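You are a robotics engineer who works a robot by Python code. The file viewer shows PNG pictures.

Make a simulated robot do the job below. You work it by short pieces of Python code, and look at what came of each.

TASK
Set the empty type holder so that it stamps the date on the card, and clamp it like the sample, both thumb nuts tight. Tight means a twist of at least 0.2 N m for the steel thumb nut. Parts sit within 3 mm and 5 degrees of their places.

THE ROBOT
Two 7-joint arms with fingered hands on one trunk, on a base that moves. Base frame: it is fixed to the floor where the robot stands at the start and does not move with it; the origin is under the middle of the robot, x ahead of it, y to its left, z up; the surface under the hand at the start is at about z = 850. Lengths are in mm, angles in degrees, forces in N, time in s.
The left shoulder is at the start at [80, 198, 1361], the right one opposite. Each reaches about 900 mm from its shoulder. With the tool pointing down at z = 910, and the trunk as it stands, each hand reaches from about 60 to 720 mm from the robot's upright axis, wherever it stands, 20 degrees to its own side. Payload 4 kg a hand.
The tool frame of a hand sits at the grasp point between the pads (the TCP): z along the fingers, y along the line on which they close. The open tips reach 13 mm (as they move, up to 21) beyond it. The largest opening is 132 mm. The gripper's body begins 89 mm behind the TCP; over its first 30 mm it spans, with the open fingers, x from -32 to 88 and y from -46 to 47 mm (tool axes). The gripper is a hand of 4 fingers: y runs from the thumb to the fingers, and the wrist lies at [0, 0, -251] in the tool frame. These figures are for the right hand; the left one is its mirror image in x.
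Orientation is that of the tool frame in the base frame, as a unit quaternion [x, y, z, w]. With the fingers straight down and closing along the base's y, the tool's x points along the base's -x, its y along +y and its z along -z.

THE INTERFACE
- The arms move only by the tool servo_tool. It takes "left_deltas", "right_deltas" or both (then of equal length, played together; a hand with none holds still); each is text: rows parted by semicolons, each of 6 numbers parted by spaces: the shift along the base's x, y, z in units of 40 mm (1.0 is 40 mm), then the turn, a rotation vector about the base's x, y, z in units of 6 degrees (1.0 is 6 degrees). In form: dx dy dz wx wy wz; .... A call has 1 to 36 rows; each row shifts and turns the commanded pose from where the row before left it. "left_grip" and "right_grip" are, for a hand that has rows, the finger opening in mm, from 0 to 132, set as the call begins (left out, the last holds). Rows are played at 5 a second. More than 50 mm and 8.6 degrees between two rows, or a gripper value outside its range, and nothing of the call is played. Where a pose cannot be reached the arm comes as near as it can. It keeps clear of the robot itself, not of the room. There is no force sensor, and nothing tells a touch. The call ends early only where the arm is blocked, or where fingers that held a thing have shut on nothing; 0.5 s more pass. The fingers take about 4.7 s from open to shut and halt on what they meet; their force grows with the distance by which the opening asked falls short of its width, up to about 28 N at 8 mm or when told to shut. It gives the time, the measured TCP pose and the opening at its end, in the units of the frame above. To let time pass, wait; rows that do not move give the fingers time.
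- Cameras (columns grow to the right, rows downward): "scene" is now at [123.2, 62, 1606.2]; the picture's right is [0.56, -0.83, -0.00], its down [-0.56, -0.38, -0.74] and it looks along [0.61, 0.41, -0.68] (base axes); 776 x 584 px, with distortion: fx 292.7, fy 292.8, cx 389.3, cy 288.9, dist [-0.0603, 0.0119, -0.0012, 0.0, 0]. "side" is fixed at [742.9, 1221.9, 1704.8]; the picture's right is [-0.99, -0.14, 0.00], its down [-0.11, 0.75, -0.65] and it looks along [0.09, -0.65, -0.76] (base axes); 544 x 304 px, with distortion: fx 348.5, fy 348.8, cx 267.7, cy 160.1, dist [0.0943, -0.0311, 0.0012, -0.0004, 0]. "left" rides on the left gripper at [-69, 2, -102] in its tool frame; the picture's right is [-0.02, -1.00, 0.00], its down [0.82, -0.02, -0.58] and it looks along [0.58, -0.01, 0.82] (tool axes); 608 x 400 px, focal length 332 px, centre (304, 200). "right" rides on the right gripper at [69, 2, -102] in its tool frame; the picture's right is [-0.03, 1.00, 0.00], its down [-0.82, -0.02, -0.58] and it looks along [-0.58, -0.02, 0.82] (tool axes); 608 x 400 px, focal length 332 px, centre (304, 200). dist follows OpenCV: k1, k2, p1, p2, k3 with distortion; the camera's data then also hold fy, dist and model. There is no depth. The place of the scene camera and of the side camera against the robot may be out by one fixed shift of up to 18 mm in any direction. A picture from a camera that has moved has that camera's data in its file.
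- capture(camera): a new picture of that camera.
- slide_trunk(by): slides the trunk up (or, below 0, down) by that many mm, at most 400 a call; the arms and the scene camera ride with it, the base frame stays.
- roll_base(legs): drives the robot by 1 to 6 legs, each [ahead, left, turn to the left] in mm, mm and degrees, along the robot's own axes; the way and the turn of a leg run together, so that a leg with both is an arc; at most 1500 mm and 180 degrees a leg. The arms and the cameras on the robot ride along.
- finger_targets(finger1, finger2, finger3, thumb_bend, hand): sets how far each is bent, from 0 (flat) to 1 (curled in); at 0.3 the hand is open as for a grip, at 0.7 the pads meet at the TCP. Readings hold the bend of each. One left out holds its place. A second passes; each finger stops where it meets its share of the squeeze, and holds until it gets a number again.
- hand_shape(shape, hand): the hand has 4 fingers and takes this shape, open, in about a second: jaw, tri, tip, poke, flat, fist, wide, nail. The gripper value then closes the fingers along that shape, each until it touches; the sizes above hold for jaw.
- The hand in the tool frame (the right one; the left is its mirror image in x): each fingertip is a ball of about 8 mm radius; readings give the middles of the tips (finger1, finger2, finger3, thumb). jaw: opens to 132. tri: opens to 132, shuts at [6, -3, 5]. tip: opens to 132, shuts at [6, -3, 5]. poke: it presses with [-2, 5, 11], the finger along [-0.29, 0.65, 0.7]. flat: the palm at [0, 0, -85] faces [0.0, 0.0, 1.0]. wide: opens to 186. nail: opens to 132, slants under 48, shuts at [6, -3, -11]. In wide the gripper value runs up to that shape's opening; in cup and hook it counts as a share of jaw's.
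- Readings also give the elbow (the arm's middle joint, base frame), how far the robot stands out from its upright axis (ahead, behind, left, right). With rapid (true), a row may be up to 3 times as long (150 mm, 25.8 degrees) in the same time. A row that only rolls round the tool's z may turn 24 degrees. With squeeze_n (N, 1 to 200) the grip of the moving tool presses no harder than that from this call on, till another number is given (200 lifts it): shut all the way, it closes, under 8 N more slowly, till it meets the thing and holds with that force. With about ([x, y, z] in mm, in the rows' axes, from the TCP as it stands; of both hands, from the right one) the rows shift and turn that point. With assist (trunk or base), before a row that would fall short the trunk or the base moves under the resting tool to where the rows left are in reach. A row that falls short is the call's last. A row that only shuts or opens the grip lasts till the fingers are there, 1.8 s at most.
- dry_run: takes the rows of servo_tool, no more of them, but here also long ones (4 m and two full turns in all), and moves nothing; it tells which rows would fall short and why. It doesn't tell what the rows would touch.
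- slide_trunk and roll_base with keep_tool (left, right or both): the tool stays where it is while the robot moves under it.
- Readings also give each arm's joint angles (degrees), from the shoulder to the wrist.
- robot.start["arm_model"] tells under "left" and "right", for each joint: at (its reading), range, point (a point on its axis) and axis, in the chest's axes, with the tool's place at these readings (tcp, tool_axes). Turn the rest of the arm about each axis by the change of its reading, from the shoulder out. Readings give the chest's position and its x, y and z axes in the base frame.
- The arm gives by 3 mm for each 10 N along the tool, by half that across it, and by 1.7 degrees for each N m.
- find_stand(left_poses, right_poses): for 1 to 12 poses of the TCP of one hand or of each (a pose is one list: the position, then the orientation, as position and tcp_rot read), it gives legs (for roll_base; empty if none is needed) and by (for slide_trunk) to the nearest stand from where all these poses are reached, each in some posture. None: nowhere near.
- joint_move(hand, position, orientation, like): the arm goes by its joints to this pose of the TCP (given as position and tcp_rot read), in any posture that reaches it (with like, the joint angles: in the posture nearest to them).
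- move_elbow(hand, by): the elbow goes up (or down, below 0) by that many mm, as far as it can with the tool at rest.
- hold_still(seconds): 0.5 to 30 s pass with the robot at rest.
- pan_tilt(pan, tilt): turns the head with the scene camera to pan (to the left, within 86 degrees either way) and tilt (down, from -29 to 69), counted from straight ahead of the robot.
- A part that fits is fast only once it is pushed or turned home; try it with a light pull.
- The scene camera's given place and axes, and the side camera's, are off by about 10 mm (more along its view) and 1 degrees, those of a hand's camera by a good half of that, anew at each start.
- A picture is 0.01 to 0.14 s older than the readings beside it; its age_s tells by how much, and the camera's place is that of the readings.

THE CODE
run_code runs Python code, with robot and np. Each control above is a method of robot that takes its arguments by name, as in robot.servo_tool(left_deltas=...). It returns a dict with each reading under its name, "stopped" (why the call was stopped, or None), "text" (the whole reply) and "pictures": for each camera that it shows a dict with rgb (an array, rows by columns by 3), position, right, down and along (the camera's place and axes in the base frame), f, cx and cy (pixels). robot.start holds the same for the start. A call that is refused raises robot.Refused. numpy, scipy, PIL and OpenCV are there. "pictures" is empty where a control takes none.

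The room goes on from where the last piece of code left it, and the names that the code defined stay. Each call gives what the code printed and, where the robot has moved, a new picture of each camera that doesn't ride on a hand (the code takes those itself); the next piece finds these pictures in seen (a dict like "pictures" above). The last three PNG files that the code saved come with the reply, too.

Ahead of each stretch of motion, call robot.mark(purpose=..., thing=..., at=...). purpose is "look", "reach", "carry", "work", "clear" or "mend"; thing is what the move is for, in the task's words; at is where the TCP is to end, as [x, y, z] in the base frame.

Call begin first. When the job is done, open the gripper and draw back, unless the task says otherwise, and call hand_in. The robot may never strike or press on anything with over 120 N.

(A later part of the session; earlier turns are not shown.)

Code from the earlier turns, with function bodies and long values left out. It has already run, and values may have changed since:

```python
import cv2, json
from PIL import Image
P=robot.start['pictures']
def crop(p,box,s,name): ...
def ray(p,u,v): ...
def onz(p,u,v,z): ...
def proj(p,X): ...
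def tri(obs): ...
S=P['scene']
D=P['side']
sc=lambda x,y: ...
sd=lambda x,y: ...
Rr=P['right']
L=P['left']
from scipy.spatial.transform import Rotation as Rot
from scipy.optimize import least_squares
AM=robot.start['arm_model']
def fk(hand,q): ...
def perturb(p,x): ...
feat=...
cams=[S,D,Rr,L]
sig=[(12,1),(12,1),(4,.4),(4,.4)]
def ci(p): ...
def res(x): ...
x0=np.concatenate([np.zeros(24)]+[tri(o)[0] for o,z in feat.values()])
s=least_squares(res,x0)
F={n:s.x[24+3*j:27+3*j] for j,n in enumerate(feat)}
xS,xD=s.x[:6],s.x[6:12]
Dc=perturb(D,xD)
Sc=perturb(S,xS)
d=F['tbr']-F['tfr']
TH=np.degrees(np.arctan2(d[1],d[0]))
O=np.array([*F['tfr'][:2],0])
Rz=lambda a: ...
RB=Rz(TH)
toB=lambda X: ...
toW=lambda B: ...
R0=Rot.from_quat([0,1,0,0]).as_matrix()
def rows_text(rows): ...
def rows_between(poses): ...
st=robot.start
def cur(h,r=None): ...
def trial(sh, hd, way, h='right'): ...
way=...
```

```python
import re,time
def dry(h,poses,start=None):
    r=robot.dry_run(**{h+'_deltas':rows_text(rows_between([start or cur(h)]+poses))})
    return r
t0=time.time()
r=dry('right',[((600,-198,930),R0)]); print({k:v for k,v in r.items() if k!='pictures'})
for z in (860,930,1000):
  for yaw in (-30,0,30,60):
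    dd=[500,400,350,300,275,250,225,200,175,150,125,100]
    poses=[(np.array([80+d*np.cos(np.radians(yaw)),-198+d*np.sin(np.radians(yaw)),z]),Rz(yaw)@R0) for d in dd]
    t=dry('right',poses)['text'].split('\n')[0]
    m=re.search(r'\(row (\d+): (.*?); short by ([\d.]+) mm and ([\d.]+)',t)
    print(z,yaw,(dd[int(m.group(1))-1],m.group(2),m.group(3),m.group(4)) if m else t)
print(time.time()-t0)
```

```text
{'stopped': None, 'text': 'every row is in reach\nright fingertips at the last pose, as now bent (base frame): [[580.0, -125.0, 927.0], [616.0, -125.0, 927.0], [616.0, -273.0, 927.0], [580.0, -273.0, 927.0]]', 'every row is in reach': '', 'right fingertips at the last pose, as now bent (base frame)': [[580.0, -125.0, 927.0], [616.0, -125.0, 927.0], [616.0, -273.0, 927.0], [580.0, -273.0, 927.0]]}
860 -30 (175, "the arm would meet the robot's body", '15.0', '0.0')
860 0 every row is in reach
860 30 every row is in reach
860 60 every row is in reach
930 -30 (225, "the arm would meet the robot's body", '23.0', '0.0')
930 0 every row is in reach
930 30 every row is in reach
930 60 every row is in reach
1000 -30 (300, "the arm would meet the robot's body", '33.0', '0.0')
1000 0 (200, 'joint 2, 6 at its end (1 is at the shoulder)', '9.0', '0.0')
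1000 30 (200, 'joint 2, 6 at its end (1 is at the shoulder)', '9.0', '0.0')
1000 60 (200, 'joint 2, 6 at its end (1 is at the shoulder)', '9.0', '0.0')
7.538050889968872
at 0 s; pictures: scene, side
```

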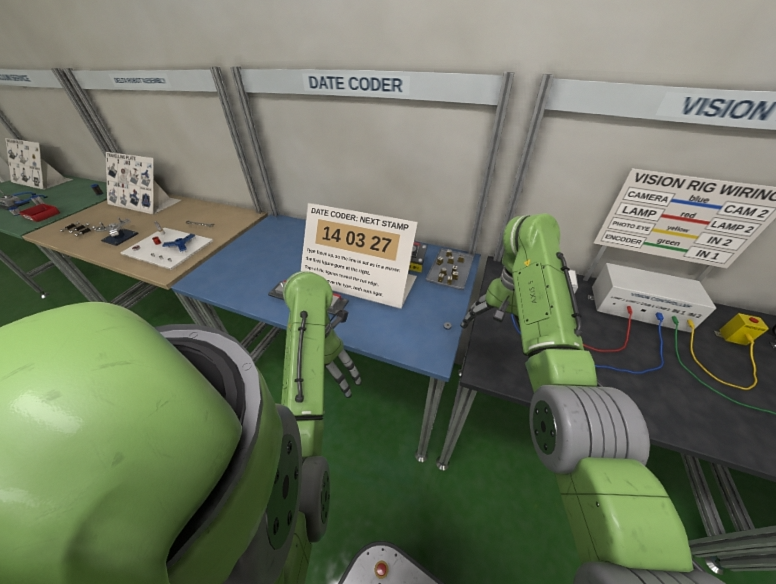

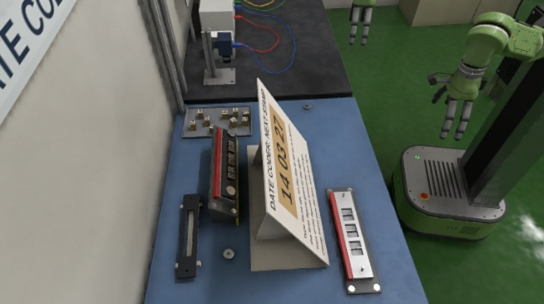

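```python
def trial(sh,hd,way,h='right',dz=0):
    ax=np.array([*sh,0])-Rz(hd)@np.array([80,-198 if h=='right' else 198,0])
    poses=[(Rz(-hd)@(np.array(w[:3])-ax-[0,0,dz]),Rz(w[3]-hd)@R0) for w in way]
    print(sh,hd,dz,ax,dry(h,poses)['text'].split('\n')[0][:190])
def mk(far,z=930,vv=130):
    a=[(far,116,885,0),(far,116,z,0),(300,vv-10,z,20),(220,vv,z,40),(170,180,z,60),(155,250,z,70),(154,400,z,90),(154,628,z,90),(154,628,885,90)]
    return [(430,90,990,0)]+a+a[-2::-1]+a[1:]
for sh,hd in [((20,145),-5),((20,145),0),((20,145),8),((-10,140),0),((-10,140),8)]:
  for far in (591,480):
    for dz in (0,50):
        trial(sh,hd,mk(far),dz=dz)
```

```text
(20, 145) -5 0 [-42.4 349.2   0. ] right hand would fall short: row 9, 10, 11, 12, 25, 26 (row 9: the arm would meet the other arm; short by 144.0 mm and 0.0 degrees; no clear posture reaches the last pose from here; it does 
(20, 145) -5 50 [-42.4 349.2   0. ] right hand would fall short: row 9, 10, 11, 12, 25, 26 (row 9: the arm would meet the other arm; short by 142.0 mm and 0.0 degrees; the last pose is in reach with the trunk moved by 50.0 mm;
(20, 145) -5 0 [-42.4 349.2   0. ] right hand would fall short: row 9, 10, 11, 12, 25, 26 (row 9: the arm would meet the other arm; short by 142.0 mm and 0.0 degrees; no clear posture reaches the last pose from here; it does 
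(20, 145) -5 50 [-42.4 349.2   0. ] right hand would fall short: row 9, 10, 11, 12, 25, 26 (row 9: the arm would meet the other arm; short by 141.0 mm and 0.0 degrees; the last pose is in reach with the trunk moved by 50.0 mm;
(20, 145) 0 0 [-60. 343.   0.] right hand would fall short: row 9, 10, 11, 12, 25, 26 (row 9: the arm would meet the other arm; short by 106.0 mm and 0.0 degrees; no clear posture reaches the last pose from here; it does 
(20, 145) 0 50 [-60. 343.   0.] right hand would fall short: row 9, 10, 11, 12, 25, 26 (row 9: the arm would meet the other arm; short by 108.0 mm and 0.0 degrees; the last pose is in reach with the trunk moved by 50.0 mm;
(20, 145) 0 0 [-60. 343.   0.] right hand would fall short: row 9, 10, 11, 12, 25, 26 (row 9: the arm would meet the other arm; short by 108.0 mm and 0.0 degrees; no clear posture reaches the last pose from here; it does 
(20, 145) 0 50 [-60. 343.   0.] right hand would fall short: row 9, 10, 11, 12, 25, 26 (row 9: the arm would meet the other arm; short by 110.0 mm and 0.0 degrees; the last pose is in reach with the trunk moved by 50.0 mm;
(20, 145) 8 0 [-86.8 329.9   0. ] right hand would fall short: row 4, 5, 6, 7, 8, 9, 10, 11, 12, 13, 14, 15, 16, 21, 22, 23, 24, 25, 26 (row 4: the arm would meet the robot's body; short by 12.0 mm and 1.0 degrees; the last 
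(20, 145) 8 50 [-86.8 329.9   0. ] right hand would fall short: row 5, 9, 11, 25 (row 5: the arm would meet the robot's body; short by 44.0 mm and 11.0 degrees; another posture of the arm reaches the last pose; with assist th
(20, 145) 8 0 [-86.8 329.9   0. ] right hand would fall short: row 4, 5, 6, 7, 8, 9, 10, 11, 12, 13, 14, 15, 16, 21, 22, 23, 24, 25, 26 (row 4: the arm would meet the robot's body; short by 23.0 mm and 3.0 degrees; the last 
(20, 145) 8 50 [-86.8 329.9   0. ] right hand would fall short: row 5, 9, 11, 25 (row 5: the arm would meet the robot's body; short by 52.0 mm and 13.0 degrees; another posture of the arm reaches the last pose; with assist th
(-10, 140) 0 0 [-90. 338.   0.] right hand would fall short: row 9, 10, 11, 12, 25, 26 (row 9: the arm would meet the other arm; short by 69.0 mm and 0.0 degrees; no clear posture reaches the last pose from here; it does w
(-10, 140) 0 50 [-90. 338.   0.] right hand would fall short: row 2, 9, 10, 11, 12, 18, 25, 26 (row 2: the arm is stretched; short by 12.0 mm and 0.0 degrees; the last pose is in reach with the trunk moved by 50.0 mm; with 
(-10, 140) 0 0 [-90. 338.   0.] right hand would fall short: row 9, 10, 11, 12, 25, 26 (row 9: the arm would meet the other arm; short by 71.0 mm and 0.0 degrees; no clear posture reaches the last pose from here; it does w
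(-10, 140) 0 50 [-90. 338.   0.] right hand would fall short: row 9, 10, 11, 12, 25, 26 (row 9: the arm would meet the other arm; short by 86.0 mm and 0.0 degrees; the last pose is in reach with the trunk moved by 50.0 mm; 
(-10, 140) 8 0 [-116.8  324.9    0. ] right hand would fall short: row 5, 6, 7, 8, 9, 10, 11, 12, 13, 14, 15, 21, 22, 23, 24, 25, 26 (row 5: the arm would meet the robot's body; short by 54.0 mm and 14.0 degrees; another posture
(-10, 140) 8 50 [-116.8  324.9    0. ] right hand would fall short: row 2, 18 (row 2: the arm is stretched; short by 13.0 mm and 0.0 degrees; another posture of the arm reaches the last pose; with assist the robot looks for a pla
(-10, 140) 8 0 [-116.8  324.9    0. ] right hand would fall short: row 5, 6, 7, 8, 9, 10, 11, 12, 13, 14, 15, 21, 22, 23, 24, 25, 26 (row 5: the arm would meet the robot's body; short by 62.0 mm and 15.0 degrees; another posture
(-10, 140) 8 50 [-116.8  324.9    0. ] right hand would fall short: row 5 (row 5: the arm would meet the robot's body; short by 8.0 mm and 2.0 degrees; another posture of the arm reaches the last pose; with assist the robot looks
at 0 s; pictures: scene, side
```

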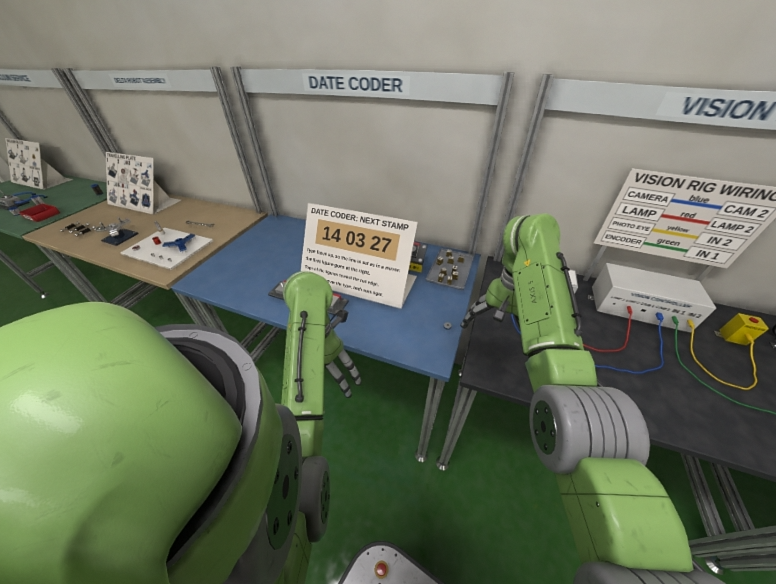

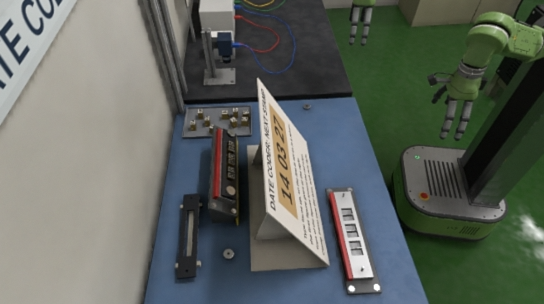

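```python
from scipy.spatial.transform import Slerp
from scipy.ndimage import gaussian_filter1d
def path(p0,Ra,way,vmax=40,wmax=7.5,n=None,blend=25,ease=2.0):
    """way: list of (pos,R) in world. returns poses, one a row, corners rounded, eased at both ends"""
    ps=[np.array(p0,float)]+[np.array(w[0],float) for w in way]; Rs=[Ra]+[w[1] for w in way]
    c=[max(np.linalg.norm(b-a)/vmax,np.degrees(Rot.from_matrix(B@A.T).magnitude())/wmax,1e-4) for a,b,A,B in zip(ps[:-1],ps[1:],Rs[:-1],Rs[1:])]
    s=np.concatenate([[0],np.cumsum(c)]);T=s[-1]
    g=np.linspace(0,T,1201)
    Pp=np.stack([np.interp(g,s,np.array(ps)[:,k]) for k in range(3)],1)
    if len(way)>1 and blend>0:
        sg=min(blend/vmax/2/(T/1200),250);pad=int(4*sg)+1
        E=np.concatenate([2*Pp[0]-Pp[pad:0:-1],Pp,2*Pp[-1]-Pp[-2:-pad-2:-1]])
        Pp=gaussian_filter1d(E,sg,axis=0)[pad:-pad]
    sl=Slerp(s,Rot.from_matrix(np.array(Rs)))
    if n is None: n=max(1,int(np.ceil(T+ease*min(1,T))))
    tt=np.linspace(0,n,n*20+1);e=max(min(ease,n/2),1e-3)
    v=np.minimum(1,np.minimum(tt,n-tt)/e)+1e-6;S_=np.concatenate([[0],np.cumsum((v[1:]+v[:-1])/2)]);S_=np.clip(S_/S_[-1]*T,0,T)[::20]
    return [(np.array([np.interp(x,g,Pp[:,k]) for k in range(3)]),sl(x).as_matrix()) for x in S_]
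def yawB(R): 
    M=RB.T@R@R0.T; return np.degrees(np.arctan2(M[1,0]-M[0,1],M[0,0]+M[1,1]))
def show(h):
    p,R=cur(h);print(h,'B',toB(p),'yaw %.1f'%yawB(R),'z-axis',np.round(RB.T@R[:,2],3).tolist(),'w',st[h+'_gripper_width'],'q',st[h+'_joint angles'],'t',st['clock'],'stop',st['stopped'])
def BP(u,v,z,yaw): return (toW([u,v,z]),RB@Rz(yaw)@R0)
def upd(r):
    global st; st=r; return r
def move(h,way,grip=None,check=True,**kw):
    ex={k:kw.pop(k) for k in ('squeeze_n',) if k in kw}
    ps=path(*cur(h),way,**kw); a={h+'_deltas':rows_text(rows_between(ps))}
    if check:
        t=robot.dry_run(**a)['text']
        if not t.startswith('every'): raise RuntimeError(t)
    if grip is not None: a[h+'_grip']=grip
    upd(robot.servo_tool(**a,**ex)); print('rows',len(ps)-1,end=' ');show(h); return st
shots={}
def snap(cam,name,save=None,s=2):
    r=robot.capture(camera=cam);p=dict(r['pictures'][cam]);p['cam']=cam
    p['st']={k:v for k,v in (r if 'right_position' in r else st).items() if k not in('pictures','text','arm_model')}
    shots[name]=p
    if save: crop(p,(0,0,p['rgb'].shape[1],p['rgb'].shape[0]),s,save)
    return p
snap('right','r0');snap('left','l0')
wr=[((488,-265,1005),Rz(-2)@R0)]; wl=[((110,680,1000),Rz(45)@R0)]
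pr=path(*cur('right'),wr,n=13);pl=path(*cur('left'),wl,n=13)
a=dict(left_deltas=rows_text(rows_between(pl)),right_deltas=rows_text(rows_between(pr)))
t=robot.dry_run(**a)['text'];print(t)
if t.startswith('every'):
    robot.mark(purpose='reach',thing='type in the tray',at=[float(x) for x in toW([400,85,1005])])
    upd(robot.servo_tool(**a));print(st['text'],st['pictures'].keys())
    snap('right','r1','a.png',1)
    for sh,hd in [((-10,140),0),((-10,140),3),((-25,140),0),((-25,140),3),((0,150),0),((-10,150),2)]:
        trial(sh,hd,mk(591))
```

```text
every row is in reach
left fingertips at the last pose, as now bent (base frame): [[70.0, 743.0, 996.0], [44.0, 718.0, 996.0], [149.0, 613.0, 995.0], [174.0, 638.0, 995.0]]
right fingertips at the last pose, as now bent (base frame): [[470.0, -191.0, 1002.0], [506.0, -192.0, 1002.0], [502.0, -340.0, 1002.0], [466.0, -339.0, 1002.0]]
clock: 3.9
left_position: [109.0, 678.2, 1000.8]
left_tcp_rot: [-0.381, 0.924, -0.002, -0.001]
left_gripper_width: 131.6
left_shape: jaw
left_bend: [0.3, 0.3, 0.3, 0.3]
left_fingertips: [[-17.7, 74.0, 4.9], [18.8, 74.4, 5.0], [18.5, -73.1, 5.2], [-17.8, -73.9, 4.5]]
left_joint angles: [86.6, 4.0, 67.9, 38.5, 56.5, -143.4, 104.8]
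left_elbow: [90.7, 380.5, 1179.4]
right_position: [486.6, -265.7, 1007.9]
right_tcp_rot: [0.015, 1.0, -0.002, 0.0]
right_gripper_width: 131.9
right_shape: jaw
right_bend: [0.3, 0.3, 0.3, 0.3]
right_fingertips: [[18.0, 74.3, 4.3], [-18.3, 74.5, 4.6], [-17.3, -73.4, 5.3], [18.3, -73.6, 4.7]]
right_joint angles: [9.6, -15.4, 77.7, 53.8, 112.3, 156.7, 14.6]
right_elbow: [197.9, -215.8, 1157.8]
left joints allow a turn about the tool's z of: [290.0, -80.0]
right joints allow a turn about the tool's z of: [160.0, -200.0]
trunk travel left (down, up): [-771.0, 69.0]
robot x, y, heading: [-1.7, -1.6, -0.0]
stands out: [540.0, 275.0, 756.0, 349.0]
chest position: [0.3, 2.0, 1364.8]
chest axes: [[1.0, 0.0, -0.0012], [0.0, 1.0, -0.0011], [0.0012, 0.0011, 1.0]]
head pan, tilt: [33.8, 42.4] dict_keys([])
(-10, 140) 0 0 [-90. 338.   0.] every row is in reach
(-10, 140) 3 0 [-100.3  333.5    0. ] every row is in reach
(-25, 140) 0 0 [-105.  338.    0.] right hand would fall short: row 2, 18 (row 2: the arm is stretched; short by 11.0 mm and 0.0 degrees; another posture of the arm reaches the last pose; with assist the robot looks for a pla
(-25, 140) 3 0 [-115.3  333.5    0. ] right hand would fall short: row 2, 18 (row 2: the arm is stretched; short by 11.0 mm and 0.0 degrees; another posture of the arm reaches the last pose; with assist the robot looks for a pla
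(0, 150) 0 0 [-80. 348.   0.] every row is in reach
(-10, 150) 2 0 [-96.9 345.1   0. ] right hand would fall short: row 5, 15, 21 (row 5: the arm would meet the robot's body; short by 68.0 mm and 17.0 degrees; another posture of the arm reaches the last pose; with assist the r
at 4 s; pictures: scene, side, a.png
```

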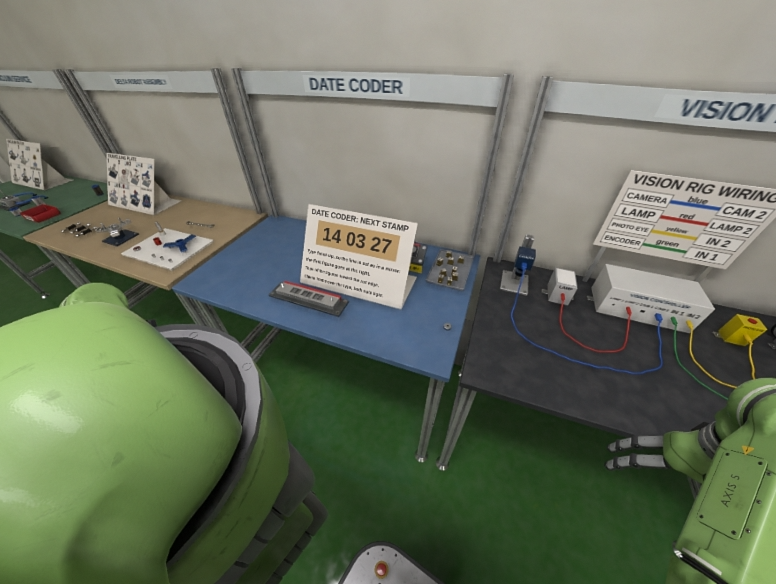

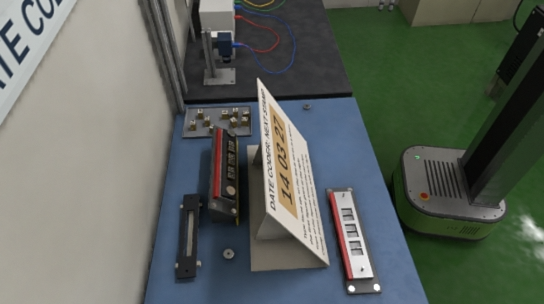

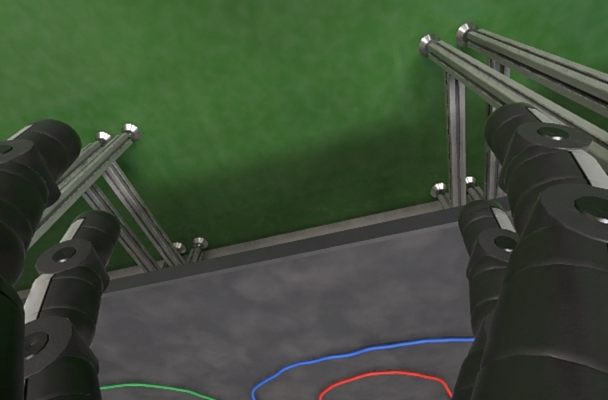

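```python
shots['s1']=seen['scene'];crop(seen['scene'],(265,195,425,320),7,'a.png')
def leg_to(u,v,hd):
    x,y,h=st['robot x, y, heading'];T=toW([u,v,0]);th=TH+hd-h
    d=Rz(-h-th/2)@(T-[x,y,0]);d/=np.sinc(np.radians(th/2)/np.pi)
    return [float(d[0]),float(d[1]),float(th)]
l=leg_to(-290,338,0);print(l)
robot.mark(purpose='reach',thing='type in the tray',at=[float(x) for x in toW([400,75,1005])])
upd(robot.roll_base(legs=[l]));print(st['text'])
upd(robot.pan_tilt(pan=0,tilt=58))
x,y,h=st['robot x, y, heading'];print(toB([x,y,0]),h-TH);show('right')
snap('right','r2','b.png',2);
```

```text
[261.19912119590015, 399.6710791466913, 12.820941466514519]
clock: 6.8
left_position: [158.2, 1109.9, 1003.1]
left_tcp_rot: [-0.487, 0.873, 0.001, 0.001]
left_gripper_width: 131.6
left_shape: jaw
left_bend: [0.3, 0.3, 0.3, 0.3]
left_fingertips: [[-17.7, 74.0, 4.9], [18.8, 74.4, 5.0], [18.5, -73.1, 5.2], [-17.8, -73.9, 4.5]]
left_joint angles: [86.8, 3.6, 68.3, 38.8, 56.6, -143.4, 104.7]
left_elbow: [210.0, 815.8, 1180.1]
right_position: [742.8, 277.5, 1007.4]
right_tcp_rot: [-0.1, 0.995, -0.001, 0.002]
right_gripper_width: 131.9
right_shape: jaw
right_bend: [0.3, 0.3, 0.3, 0.3]
right_fingertips: [[18.0, 74.3, 4.3], [-18.3, 74.5, 4.6], [-17.3, -73.4, 5.3], [18.3, -73.6, 4.7]]
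right_joint angles: [9.8, -15.5, 77.7, 54.0, 112.4, 156.6, 14.5]
right_elbow: [453.4, 261.6, 1158.0]
trunk travel left (down, up): [-775.0, 65.0]
robot x, y, heading: [214.5, 426.7, 13.1]
stands out: [537.0, 275.0, 754.0, 352.0]
chest position: [209.0, 426.0, 1364.0]
chest axes: [[0.973, 0.2307, 0.0004], [-0.2307, 0.973, 0.0009], [-0.0002, -0.0009, 1.0]]
head pan, tilt: [33.8, 42.4]
[-287.6  340.5    0. ] 0.2790585334854807
right B [ 196.9   81.3 1007.6] yaw -1.3 z-axis [0.003, -0.004, -1.0] w 131.9 q [9.7, -15.4, 77.6, 53.9, 112.4, 156.6, 14.6] t 8.2 stop None
at 8 s; pictures: scene, side, a.png, b.png
```

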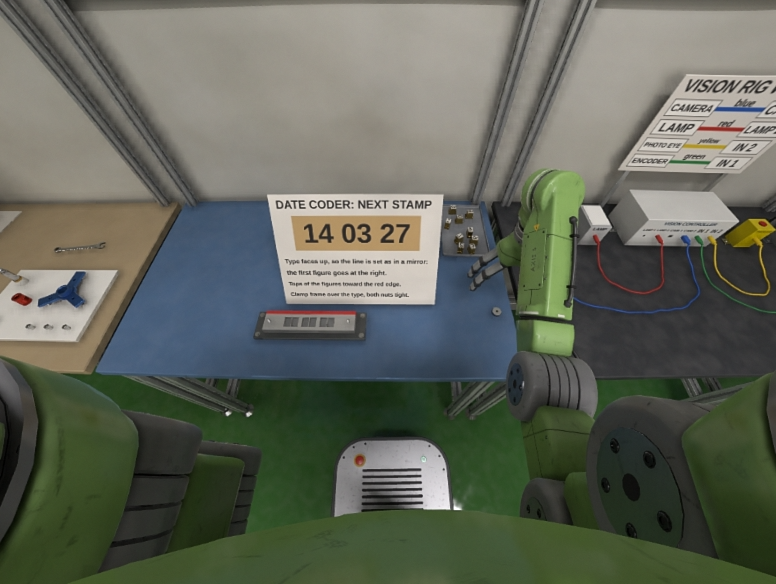

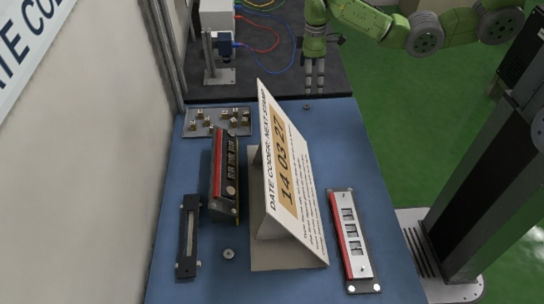

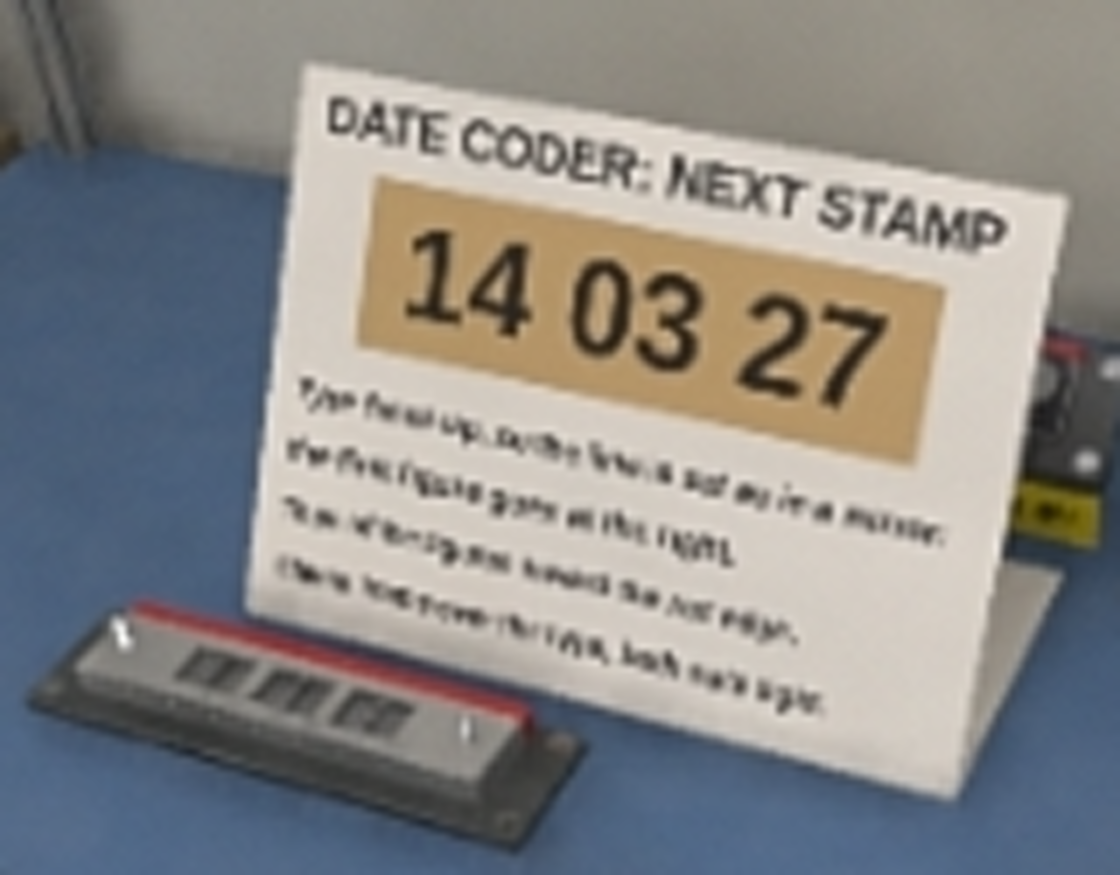

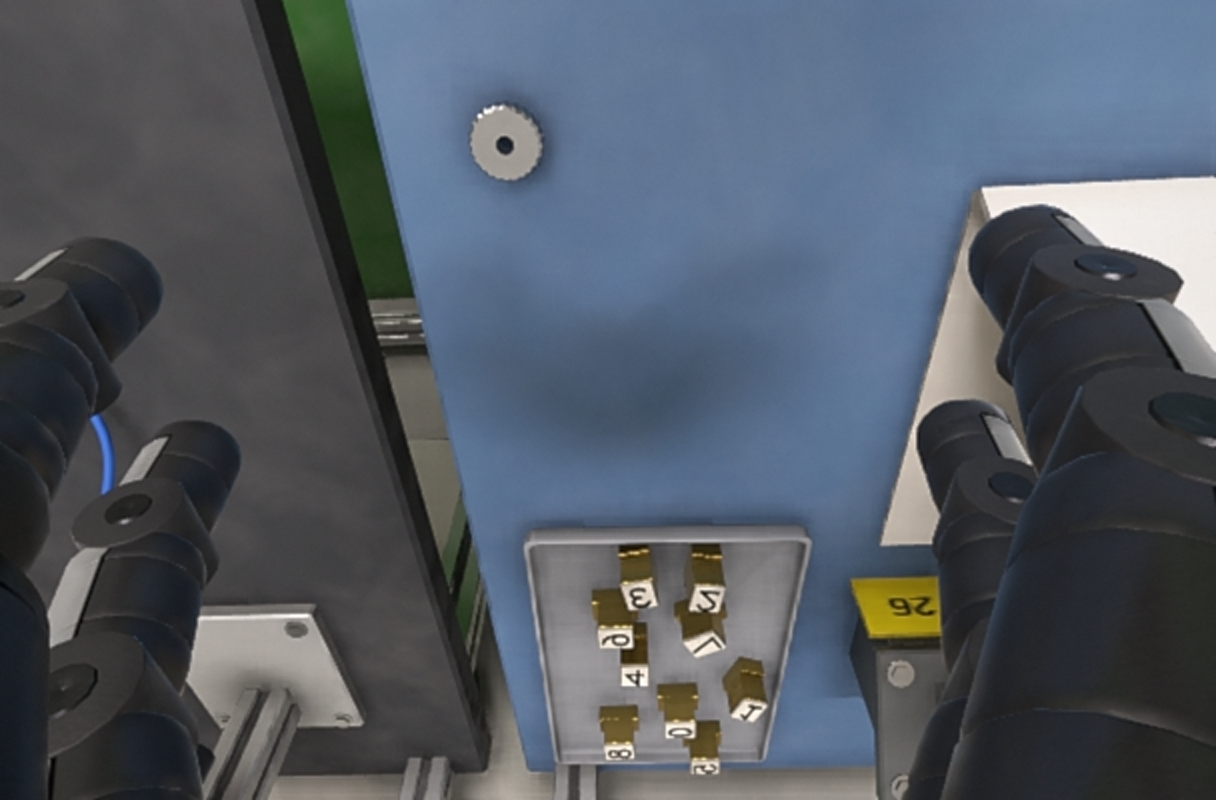

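```python
shots['s2']=seen['scene'];shots['d2']=seen['side']
p=shots['r2']
Image.fromarray(cv2.resize(np.ascontiguousarray(p['rgb'][255:400,255:415]),None,fx=8,fy=8,interpolation=cv2.INTER_CUBIC)).save('a.png')
crop(seen['scene'],(245,185,455,350),6,'b.png')
for n,b,z in [('nut',(505,145),858),('card br',(980,187),852),('trayfr',(527,537),858),('trayfl',(811,536),858),('traybl',(768,762),858),('3',(640,596),880),('2',(709,599),880),('7',(706,641),880),('4',(635,676),880),('1',(749,709),880),('0',(680,731),880),('edge',(352,0),850),('edge',(528,770),850)]:
    print(n,toB(onz(p,b[0]/2-.25,b[1]/2-.25,z)))
print('leg',toB(onz(shots['r1'],429,46,5)),toB(onz(shots['r1'],439,191,5)))
S2=shots['s2']
for n,b,z in [('nut',(496,311),858),('tfr',(516,377),850),('tfl',(97,371),850),('ctr',(444,194),1115),('ctl',(267,194),1115),('cbr',(436,304),852),('cbl',(285,303),852),('leg',(450,416),0)]: print(n,toB(onz(S2,*b,z)))
for sh,hd in [((-30,140),0),((-30,140),2),((-20,138),0),((-40,135),0)]:
    trial(sh,hd,mk(550))
```

```text
nut [189.7  44.2 858. ]
card br [215.8 223.8 852. ]
trayfr [393.7  27.4 858. ]
trayfl [400.2 180.8 858. ]
traybl [643.7 179.  858. ]
3 [418.1  87.3 880. ]
2 [422.3 124.1 880. ]
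7 [459.4 123.7 880. ]
4 [492.   82.6 880. ]
1 [531.2 153.1 880. ]
0 [555.5 110.1 880. ]
edge [142.7  -1.7 850. ]
edge [664.5  -5.6 850. ]
leg [ 59.1 -68.7   5. ] [615.6 -67.6   5. ]
nut [208.3  48.3 858. ]
tfr [ 24.6  26.8 850. ]
tfl [  18.2 1117.1  850. ]
ctr [ 386.3  220.2 1115. ]
ctl [ 383.8  645.5 1115. ]
cbr [232.6 215.3 852. ]
cbl [230.6 649.3 852. ]
leg [55.9 37.9  0. ]
(-30, 140) 0 0 [-110.  338.    0.] right hand would fall short: row 6, 7, 8, 9, 10, 11, 12, 13, 14, 15, 22, 23, 24, 25, 26 (row 6: joint 1 at its end (1 is at the shoulder); short by 37.0 mm and 10.0 degrees; no clear posture
(-30, 140) 2 0 [-116.9  335.1    0. ] right hand would fall short: row 6, 7, 8, 9, 10, 11, 12, 13, 14, 15, 22, 23, 24, 25, 26 (row 6: joint 1 at its end (1 is at the shoulder); short by 37.0 mm and 10.0 degrees; no clear posture
(-20, 138) 0 0 [-100.  336.    0.] right hand would fall short: row 6, 7, 8, 9, 10, 11, 12, 13, 14, 15, 22, 23, 24, 25, 26 (row 6: joint 1 at its end (1 is at the shoulder); short by 53.0 mm and 14.0 degrees; no clear posture
(-40, 135) 0 0 [-120.  333.    0.] right hand would fall short: row 6, 7, 8, 9, 10, 11, 12, 13, 14, 22, 23, 24, 25, 26 (row 6: joint 1 at its end (1 is at the shoulder); short by 25.0 mm and 7.0 degrees; no clear posture reac
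at 8 s; pictures: scene, side, a.png, b.png
```

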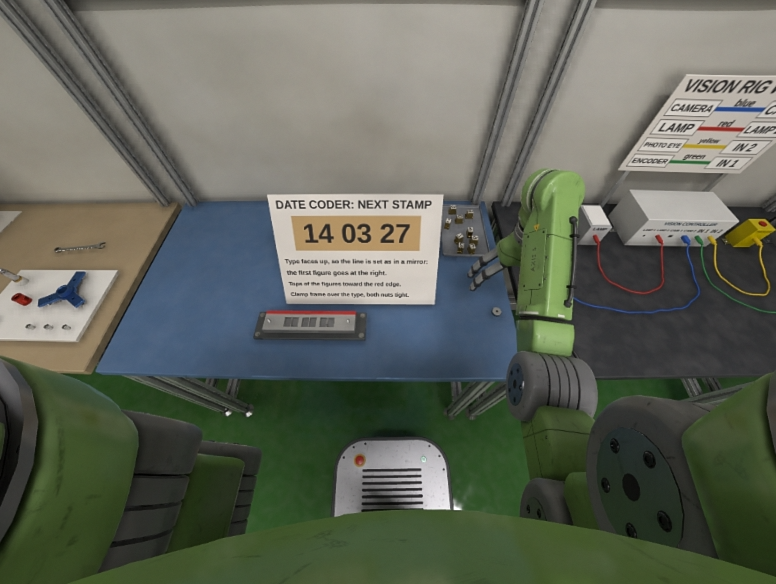

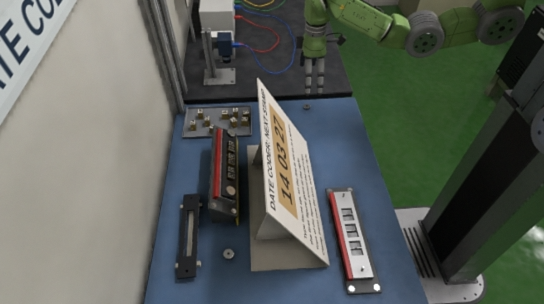

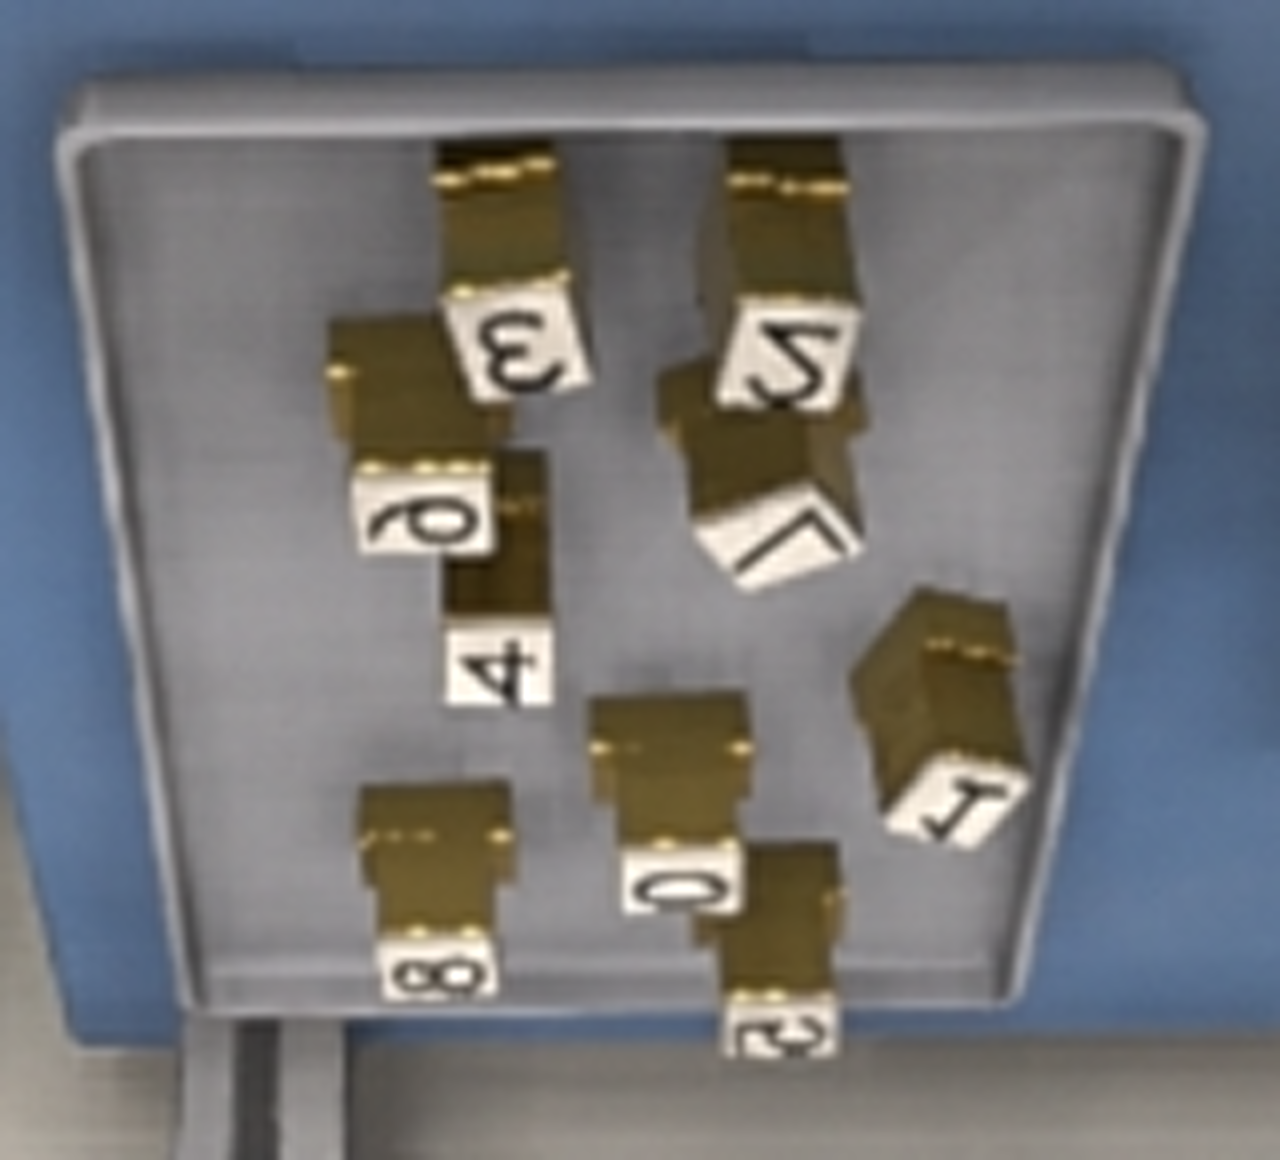

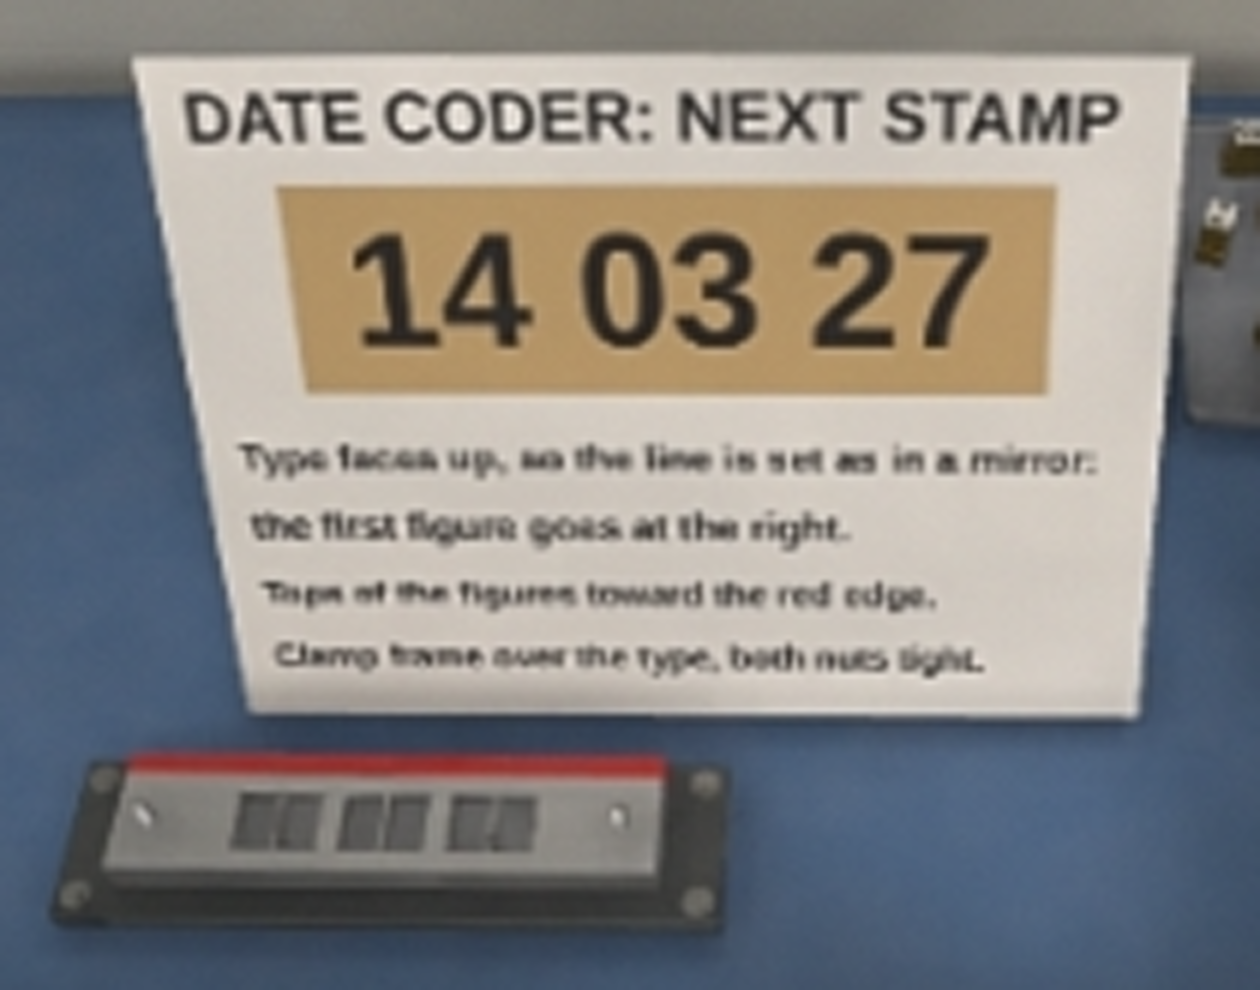

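```python
def trial(sh,hd,way,h='right',dz=0):
    x,y,H=st['robot x, y, heading']
    ax=np.array([*sh,0])-Rz(hd)@np.array([80,-198 if h=='right' else 198,0])
    poses=[(np.array([x,y,0])+Rz(H-hd)@(np.array(w[:3])-ax-[0,0,dz]),Rz(H-hd)@(Rz(w[3])@R0 if np.isscalar(w[3]) else w[3])) for w in way]
    print(sh,hd,dz,ax,dry(h,poses)['text'].split('\n')[0][:190])
for sh,hd in [((-30,140),0),((-30,143),0.3),((-30,140),2),((-20,143),0),((-40,140),0)]:
    trial(sh,hd,mk(550))
```

```text
(-30, 140) 0 0 [-110.  338.    0.] every row is in reach
(-30, 143) 0.3 0 [-111.   340.6    0. ] every row is in reach
(-30, 140) 2 0 [-116.9  335.1    0. ] every row is in reach
(-20, 143) 0 0 [-100.  341.    0.] every row is in reach
(-40, 140) 0 0 [-120.  338.    0.] every row is in reach
at 8 s; pictures: scene, side
```

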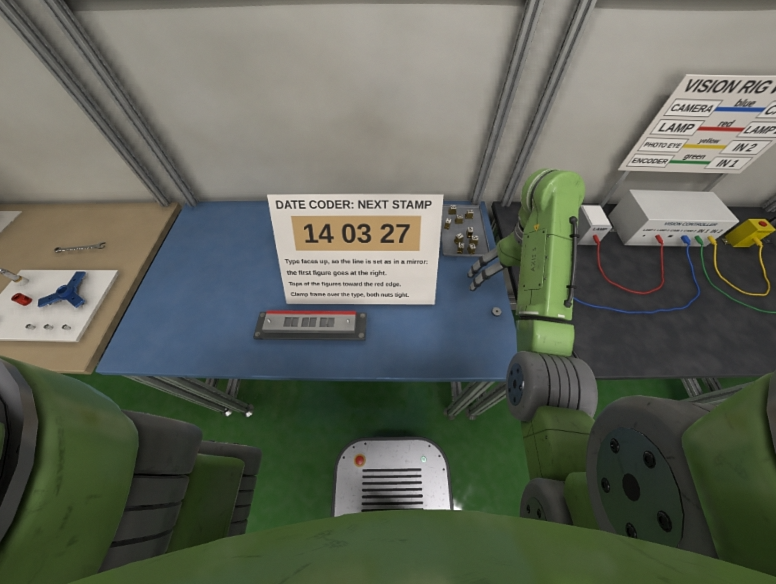

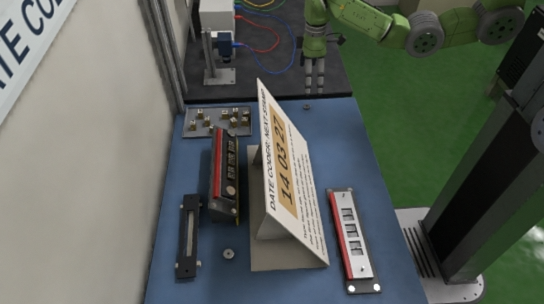

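```python
l=leg_to(-112,336,0);print(l)
robot.mark(purpose='reach',thing='type in the tray',at=[float(x) for x in toW([372,75,1007])])
upd(robot.roll_base(legs=[l]));x,y,h=st['robot x, y, heading'];print(toB([x,y,0]),h-TH);show('right')
snap('right','r3','a.png',2)
upd(robot.hand_shape(shape='tip',hand='right'));print(st['text'])
snap('right','r4','b.png',2);
```

```text
[175.5726409468893, -4.9070004527081945, -0.2790585334854807]
[-121.9  337.5    0. ] 0.2790585334854807
right B [ 372.1   74.6 1006.2] yaw -1.5 z-axis [-0.0, -0.004, -1.0] w 131.9 q [9.7, -15.4, 77.6, 53.9, 112.3, 156.6, 14.5] t 10.4 stop None
clock: 11.3
left_position: [332.4, 1147.8, 1000.6]
left_tcp_rot: [-0.486, 0.874, 0.0, 0.0]
left_gripper_width: 131.6
left_shape: jaw
left_bend: [0.3, 0.3, 0.3, 0.3]
left_fingertips: [[-17.7, 74.0, 4.9], [18.8, 74.4, 5.0], [18.5, -73.1, 5.2], [-17.8, -73.9, 4.5]]
left_joint angles: [86.6, 3.9, 68.1, 38.6, 56.5, -143.3, 104.7]
left_elbow: [379.7, 853.1, 1180.4]
right_position: [912.7, 314.0, 1007.7]
right_tcp_rot: [-0.099, 0.995, -0.001, 0.001]
right_gripper_width: 131.9
right_shape: tip
right_bend: [0.3, 0.3, 0.3, 0.3]
right_fingertips: [[18.0, 74.3, 4.3], [-18.3, 74.5, 4.6], [-17.3, -73.4, 5.3], [18.3, -73.6, 4.7]]
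right_joint angles: [9.8, -15.5, 77.7, 53.9, 112.3, 156.6, 14.5]
right_elbow: [623.9, 299.2, 1155.8]
trunk travel left (down, up): [-775.0, 65.0]
robot x, y, heading: [376.7, 460.7, 13.1]
stands out: [539.0, 275.0, 756.0, 350.0]
chest position: [380.9, 465.0, 1365.8]
chest axes: [[0.9738, 0.2272, -0.001], [-0.2273, 0.9738, -0.0012], [0.0008, 0.0014, 1.0]]
head pan, tilt: [0.1, 58.0]
at 11 s; pictures: scene, side, a.png, b.png
```

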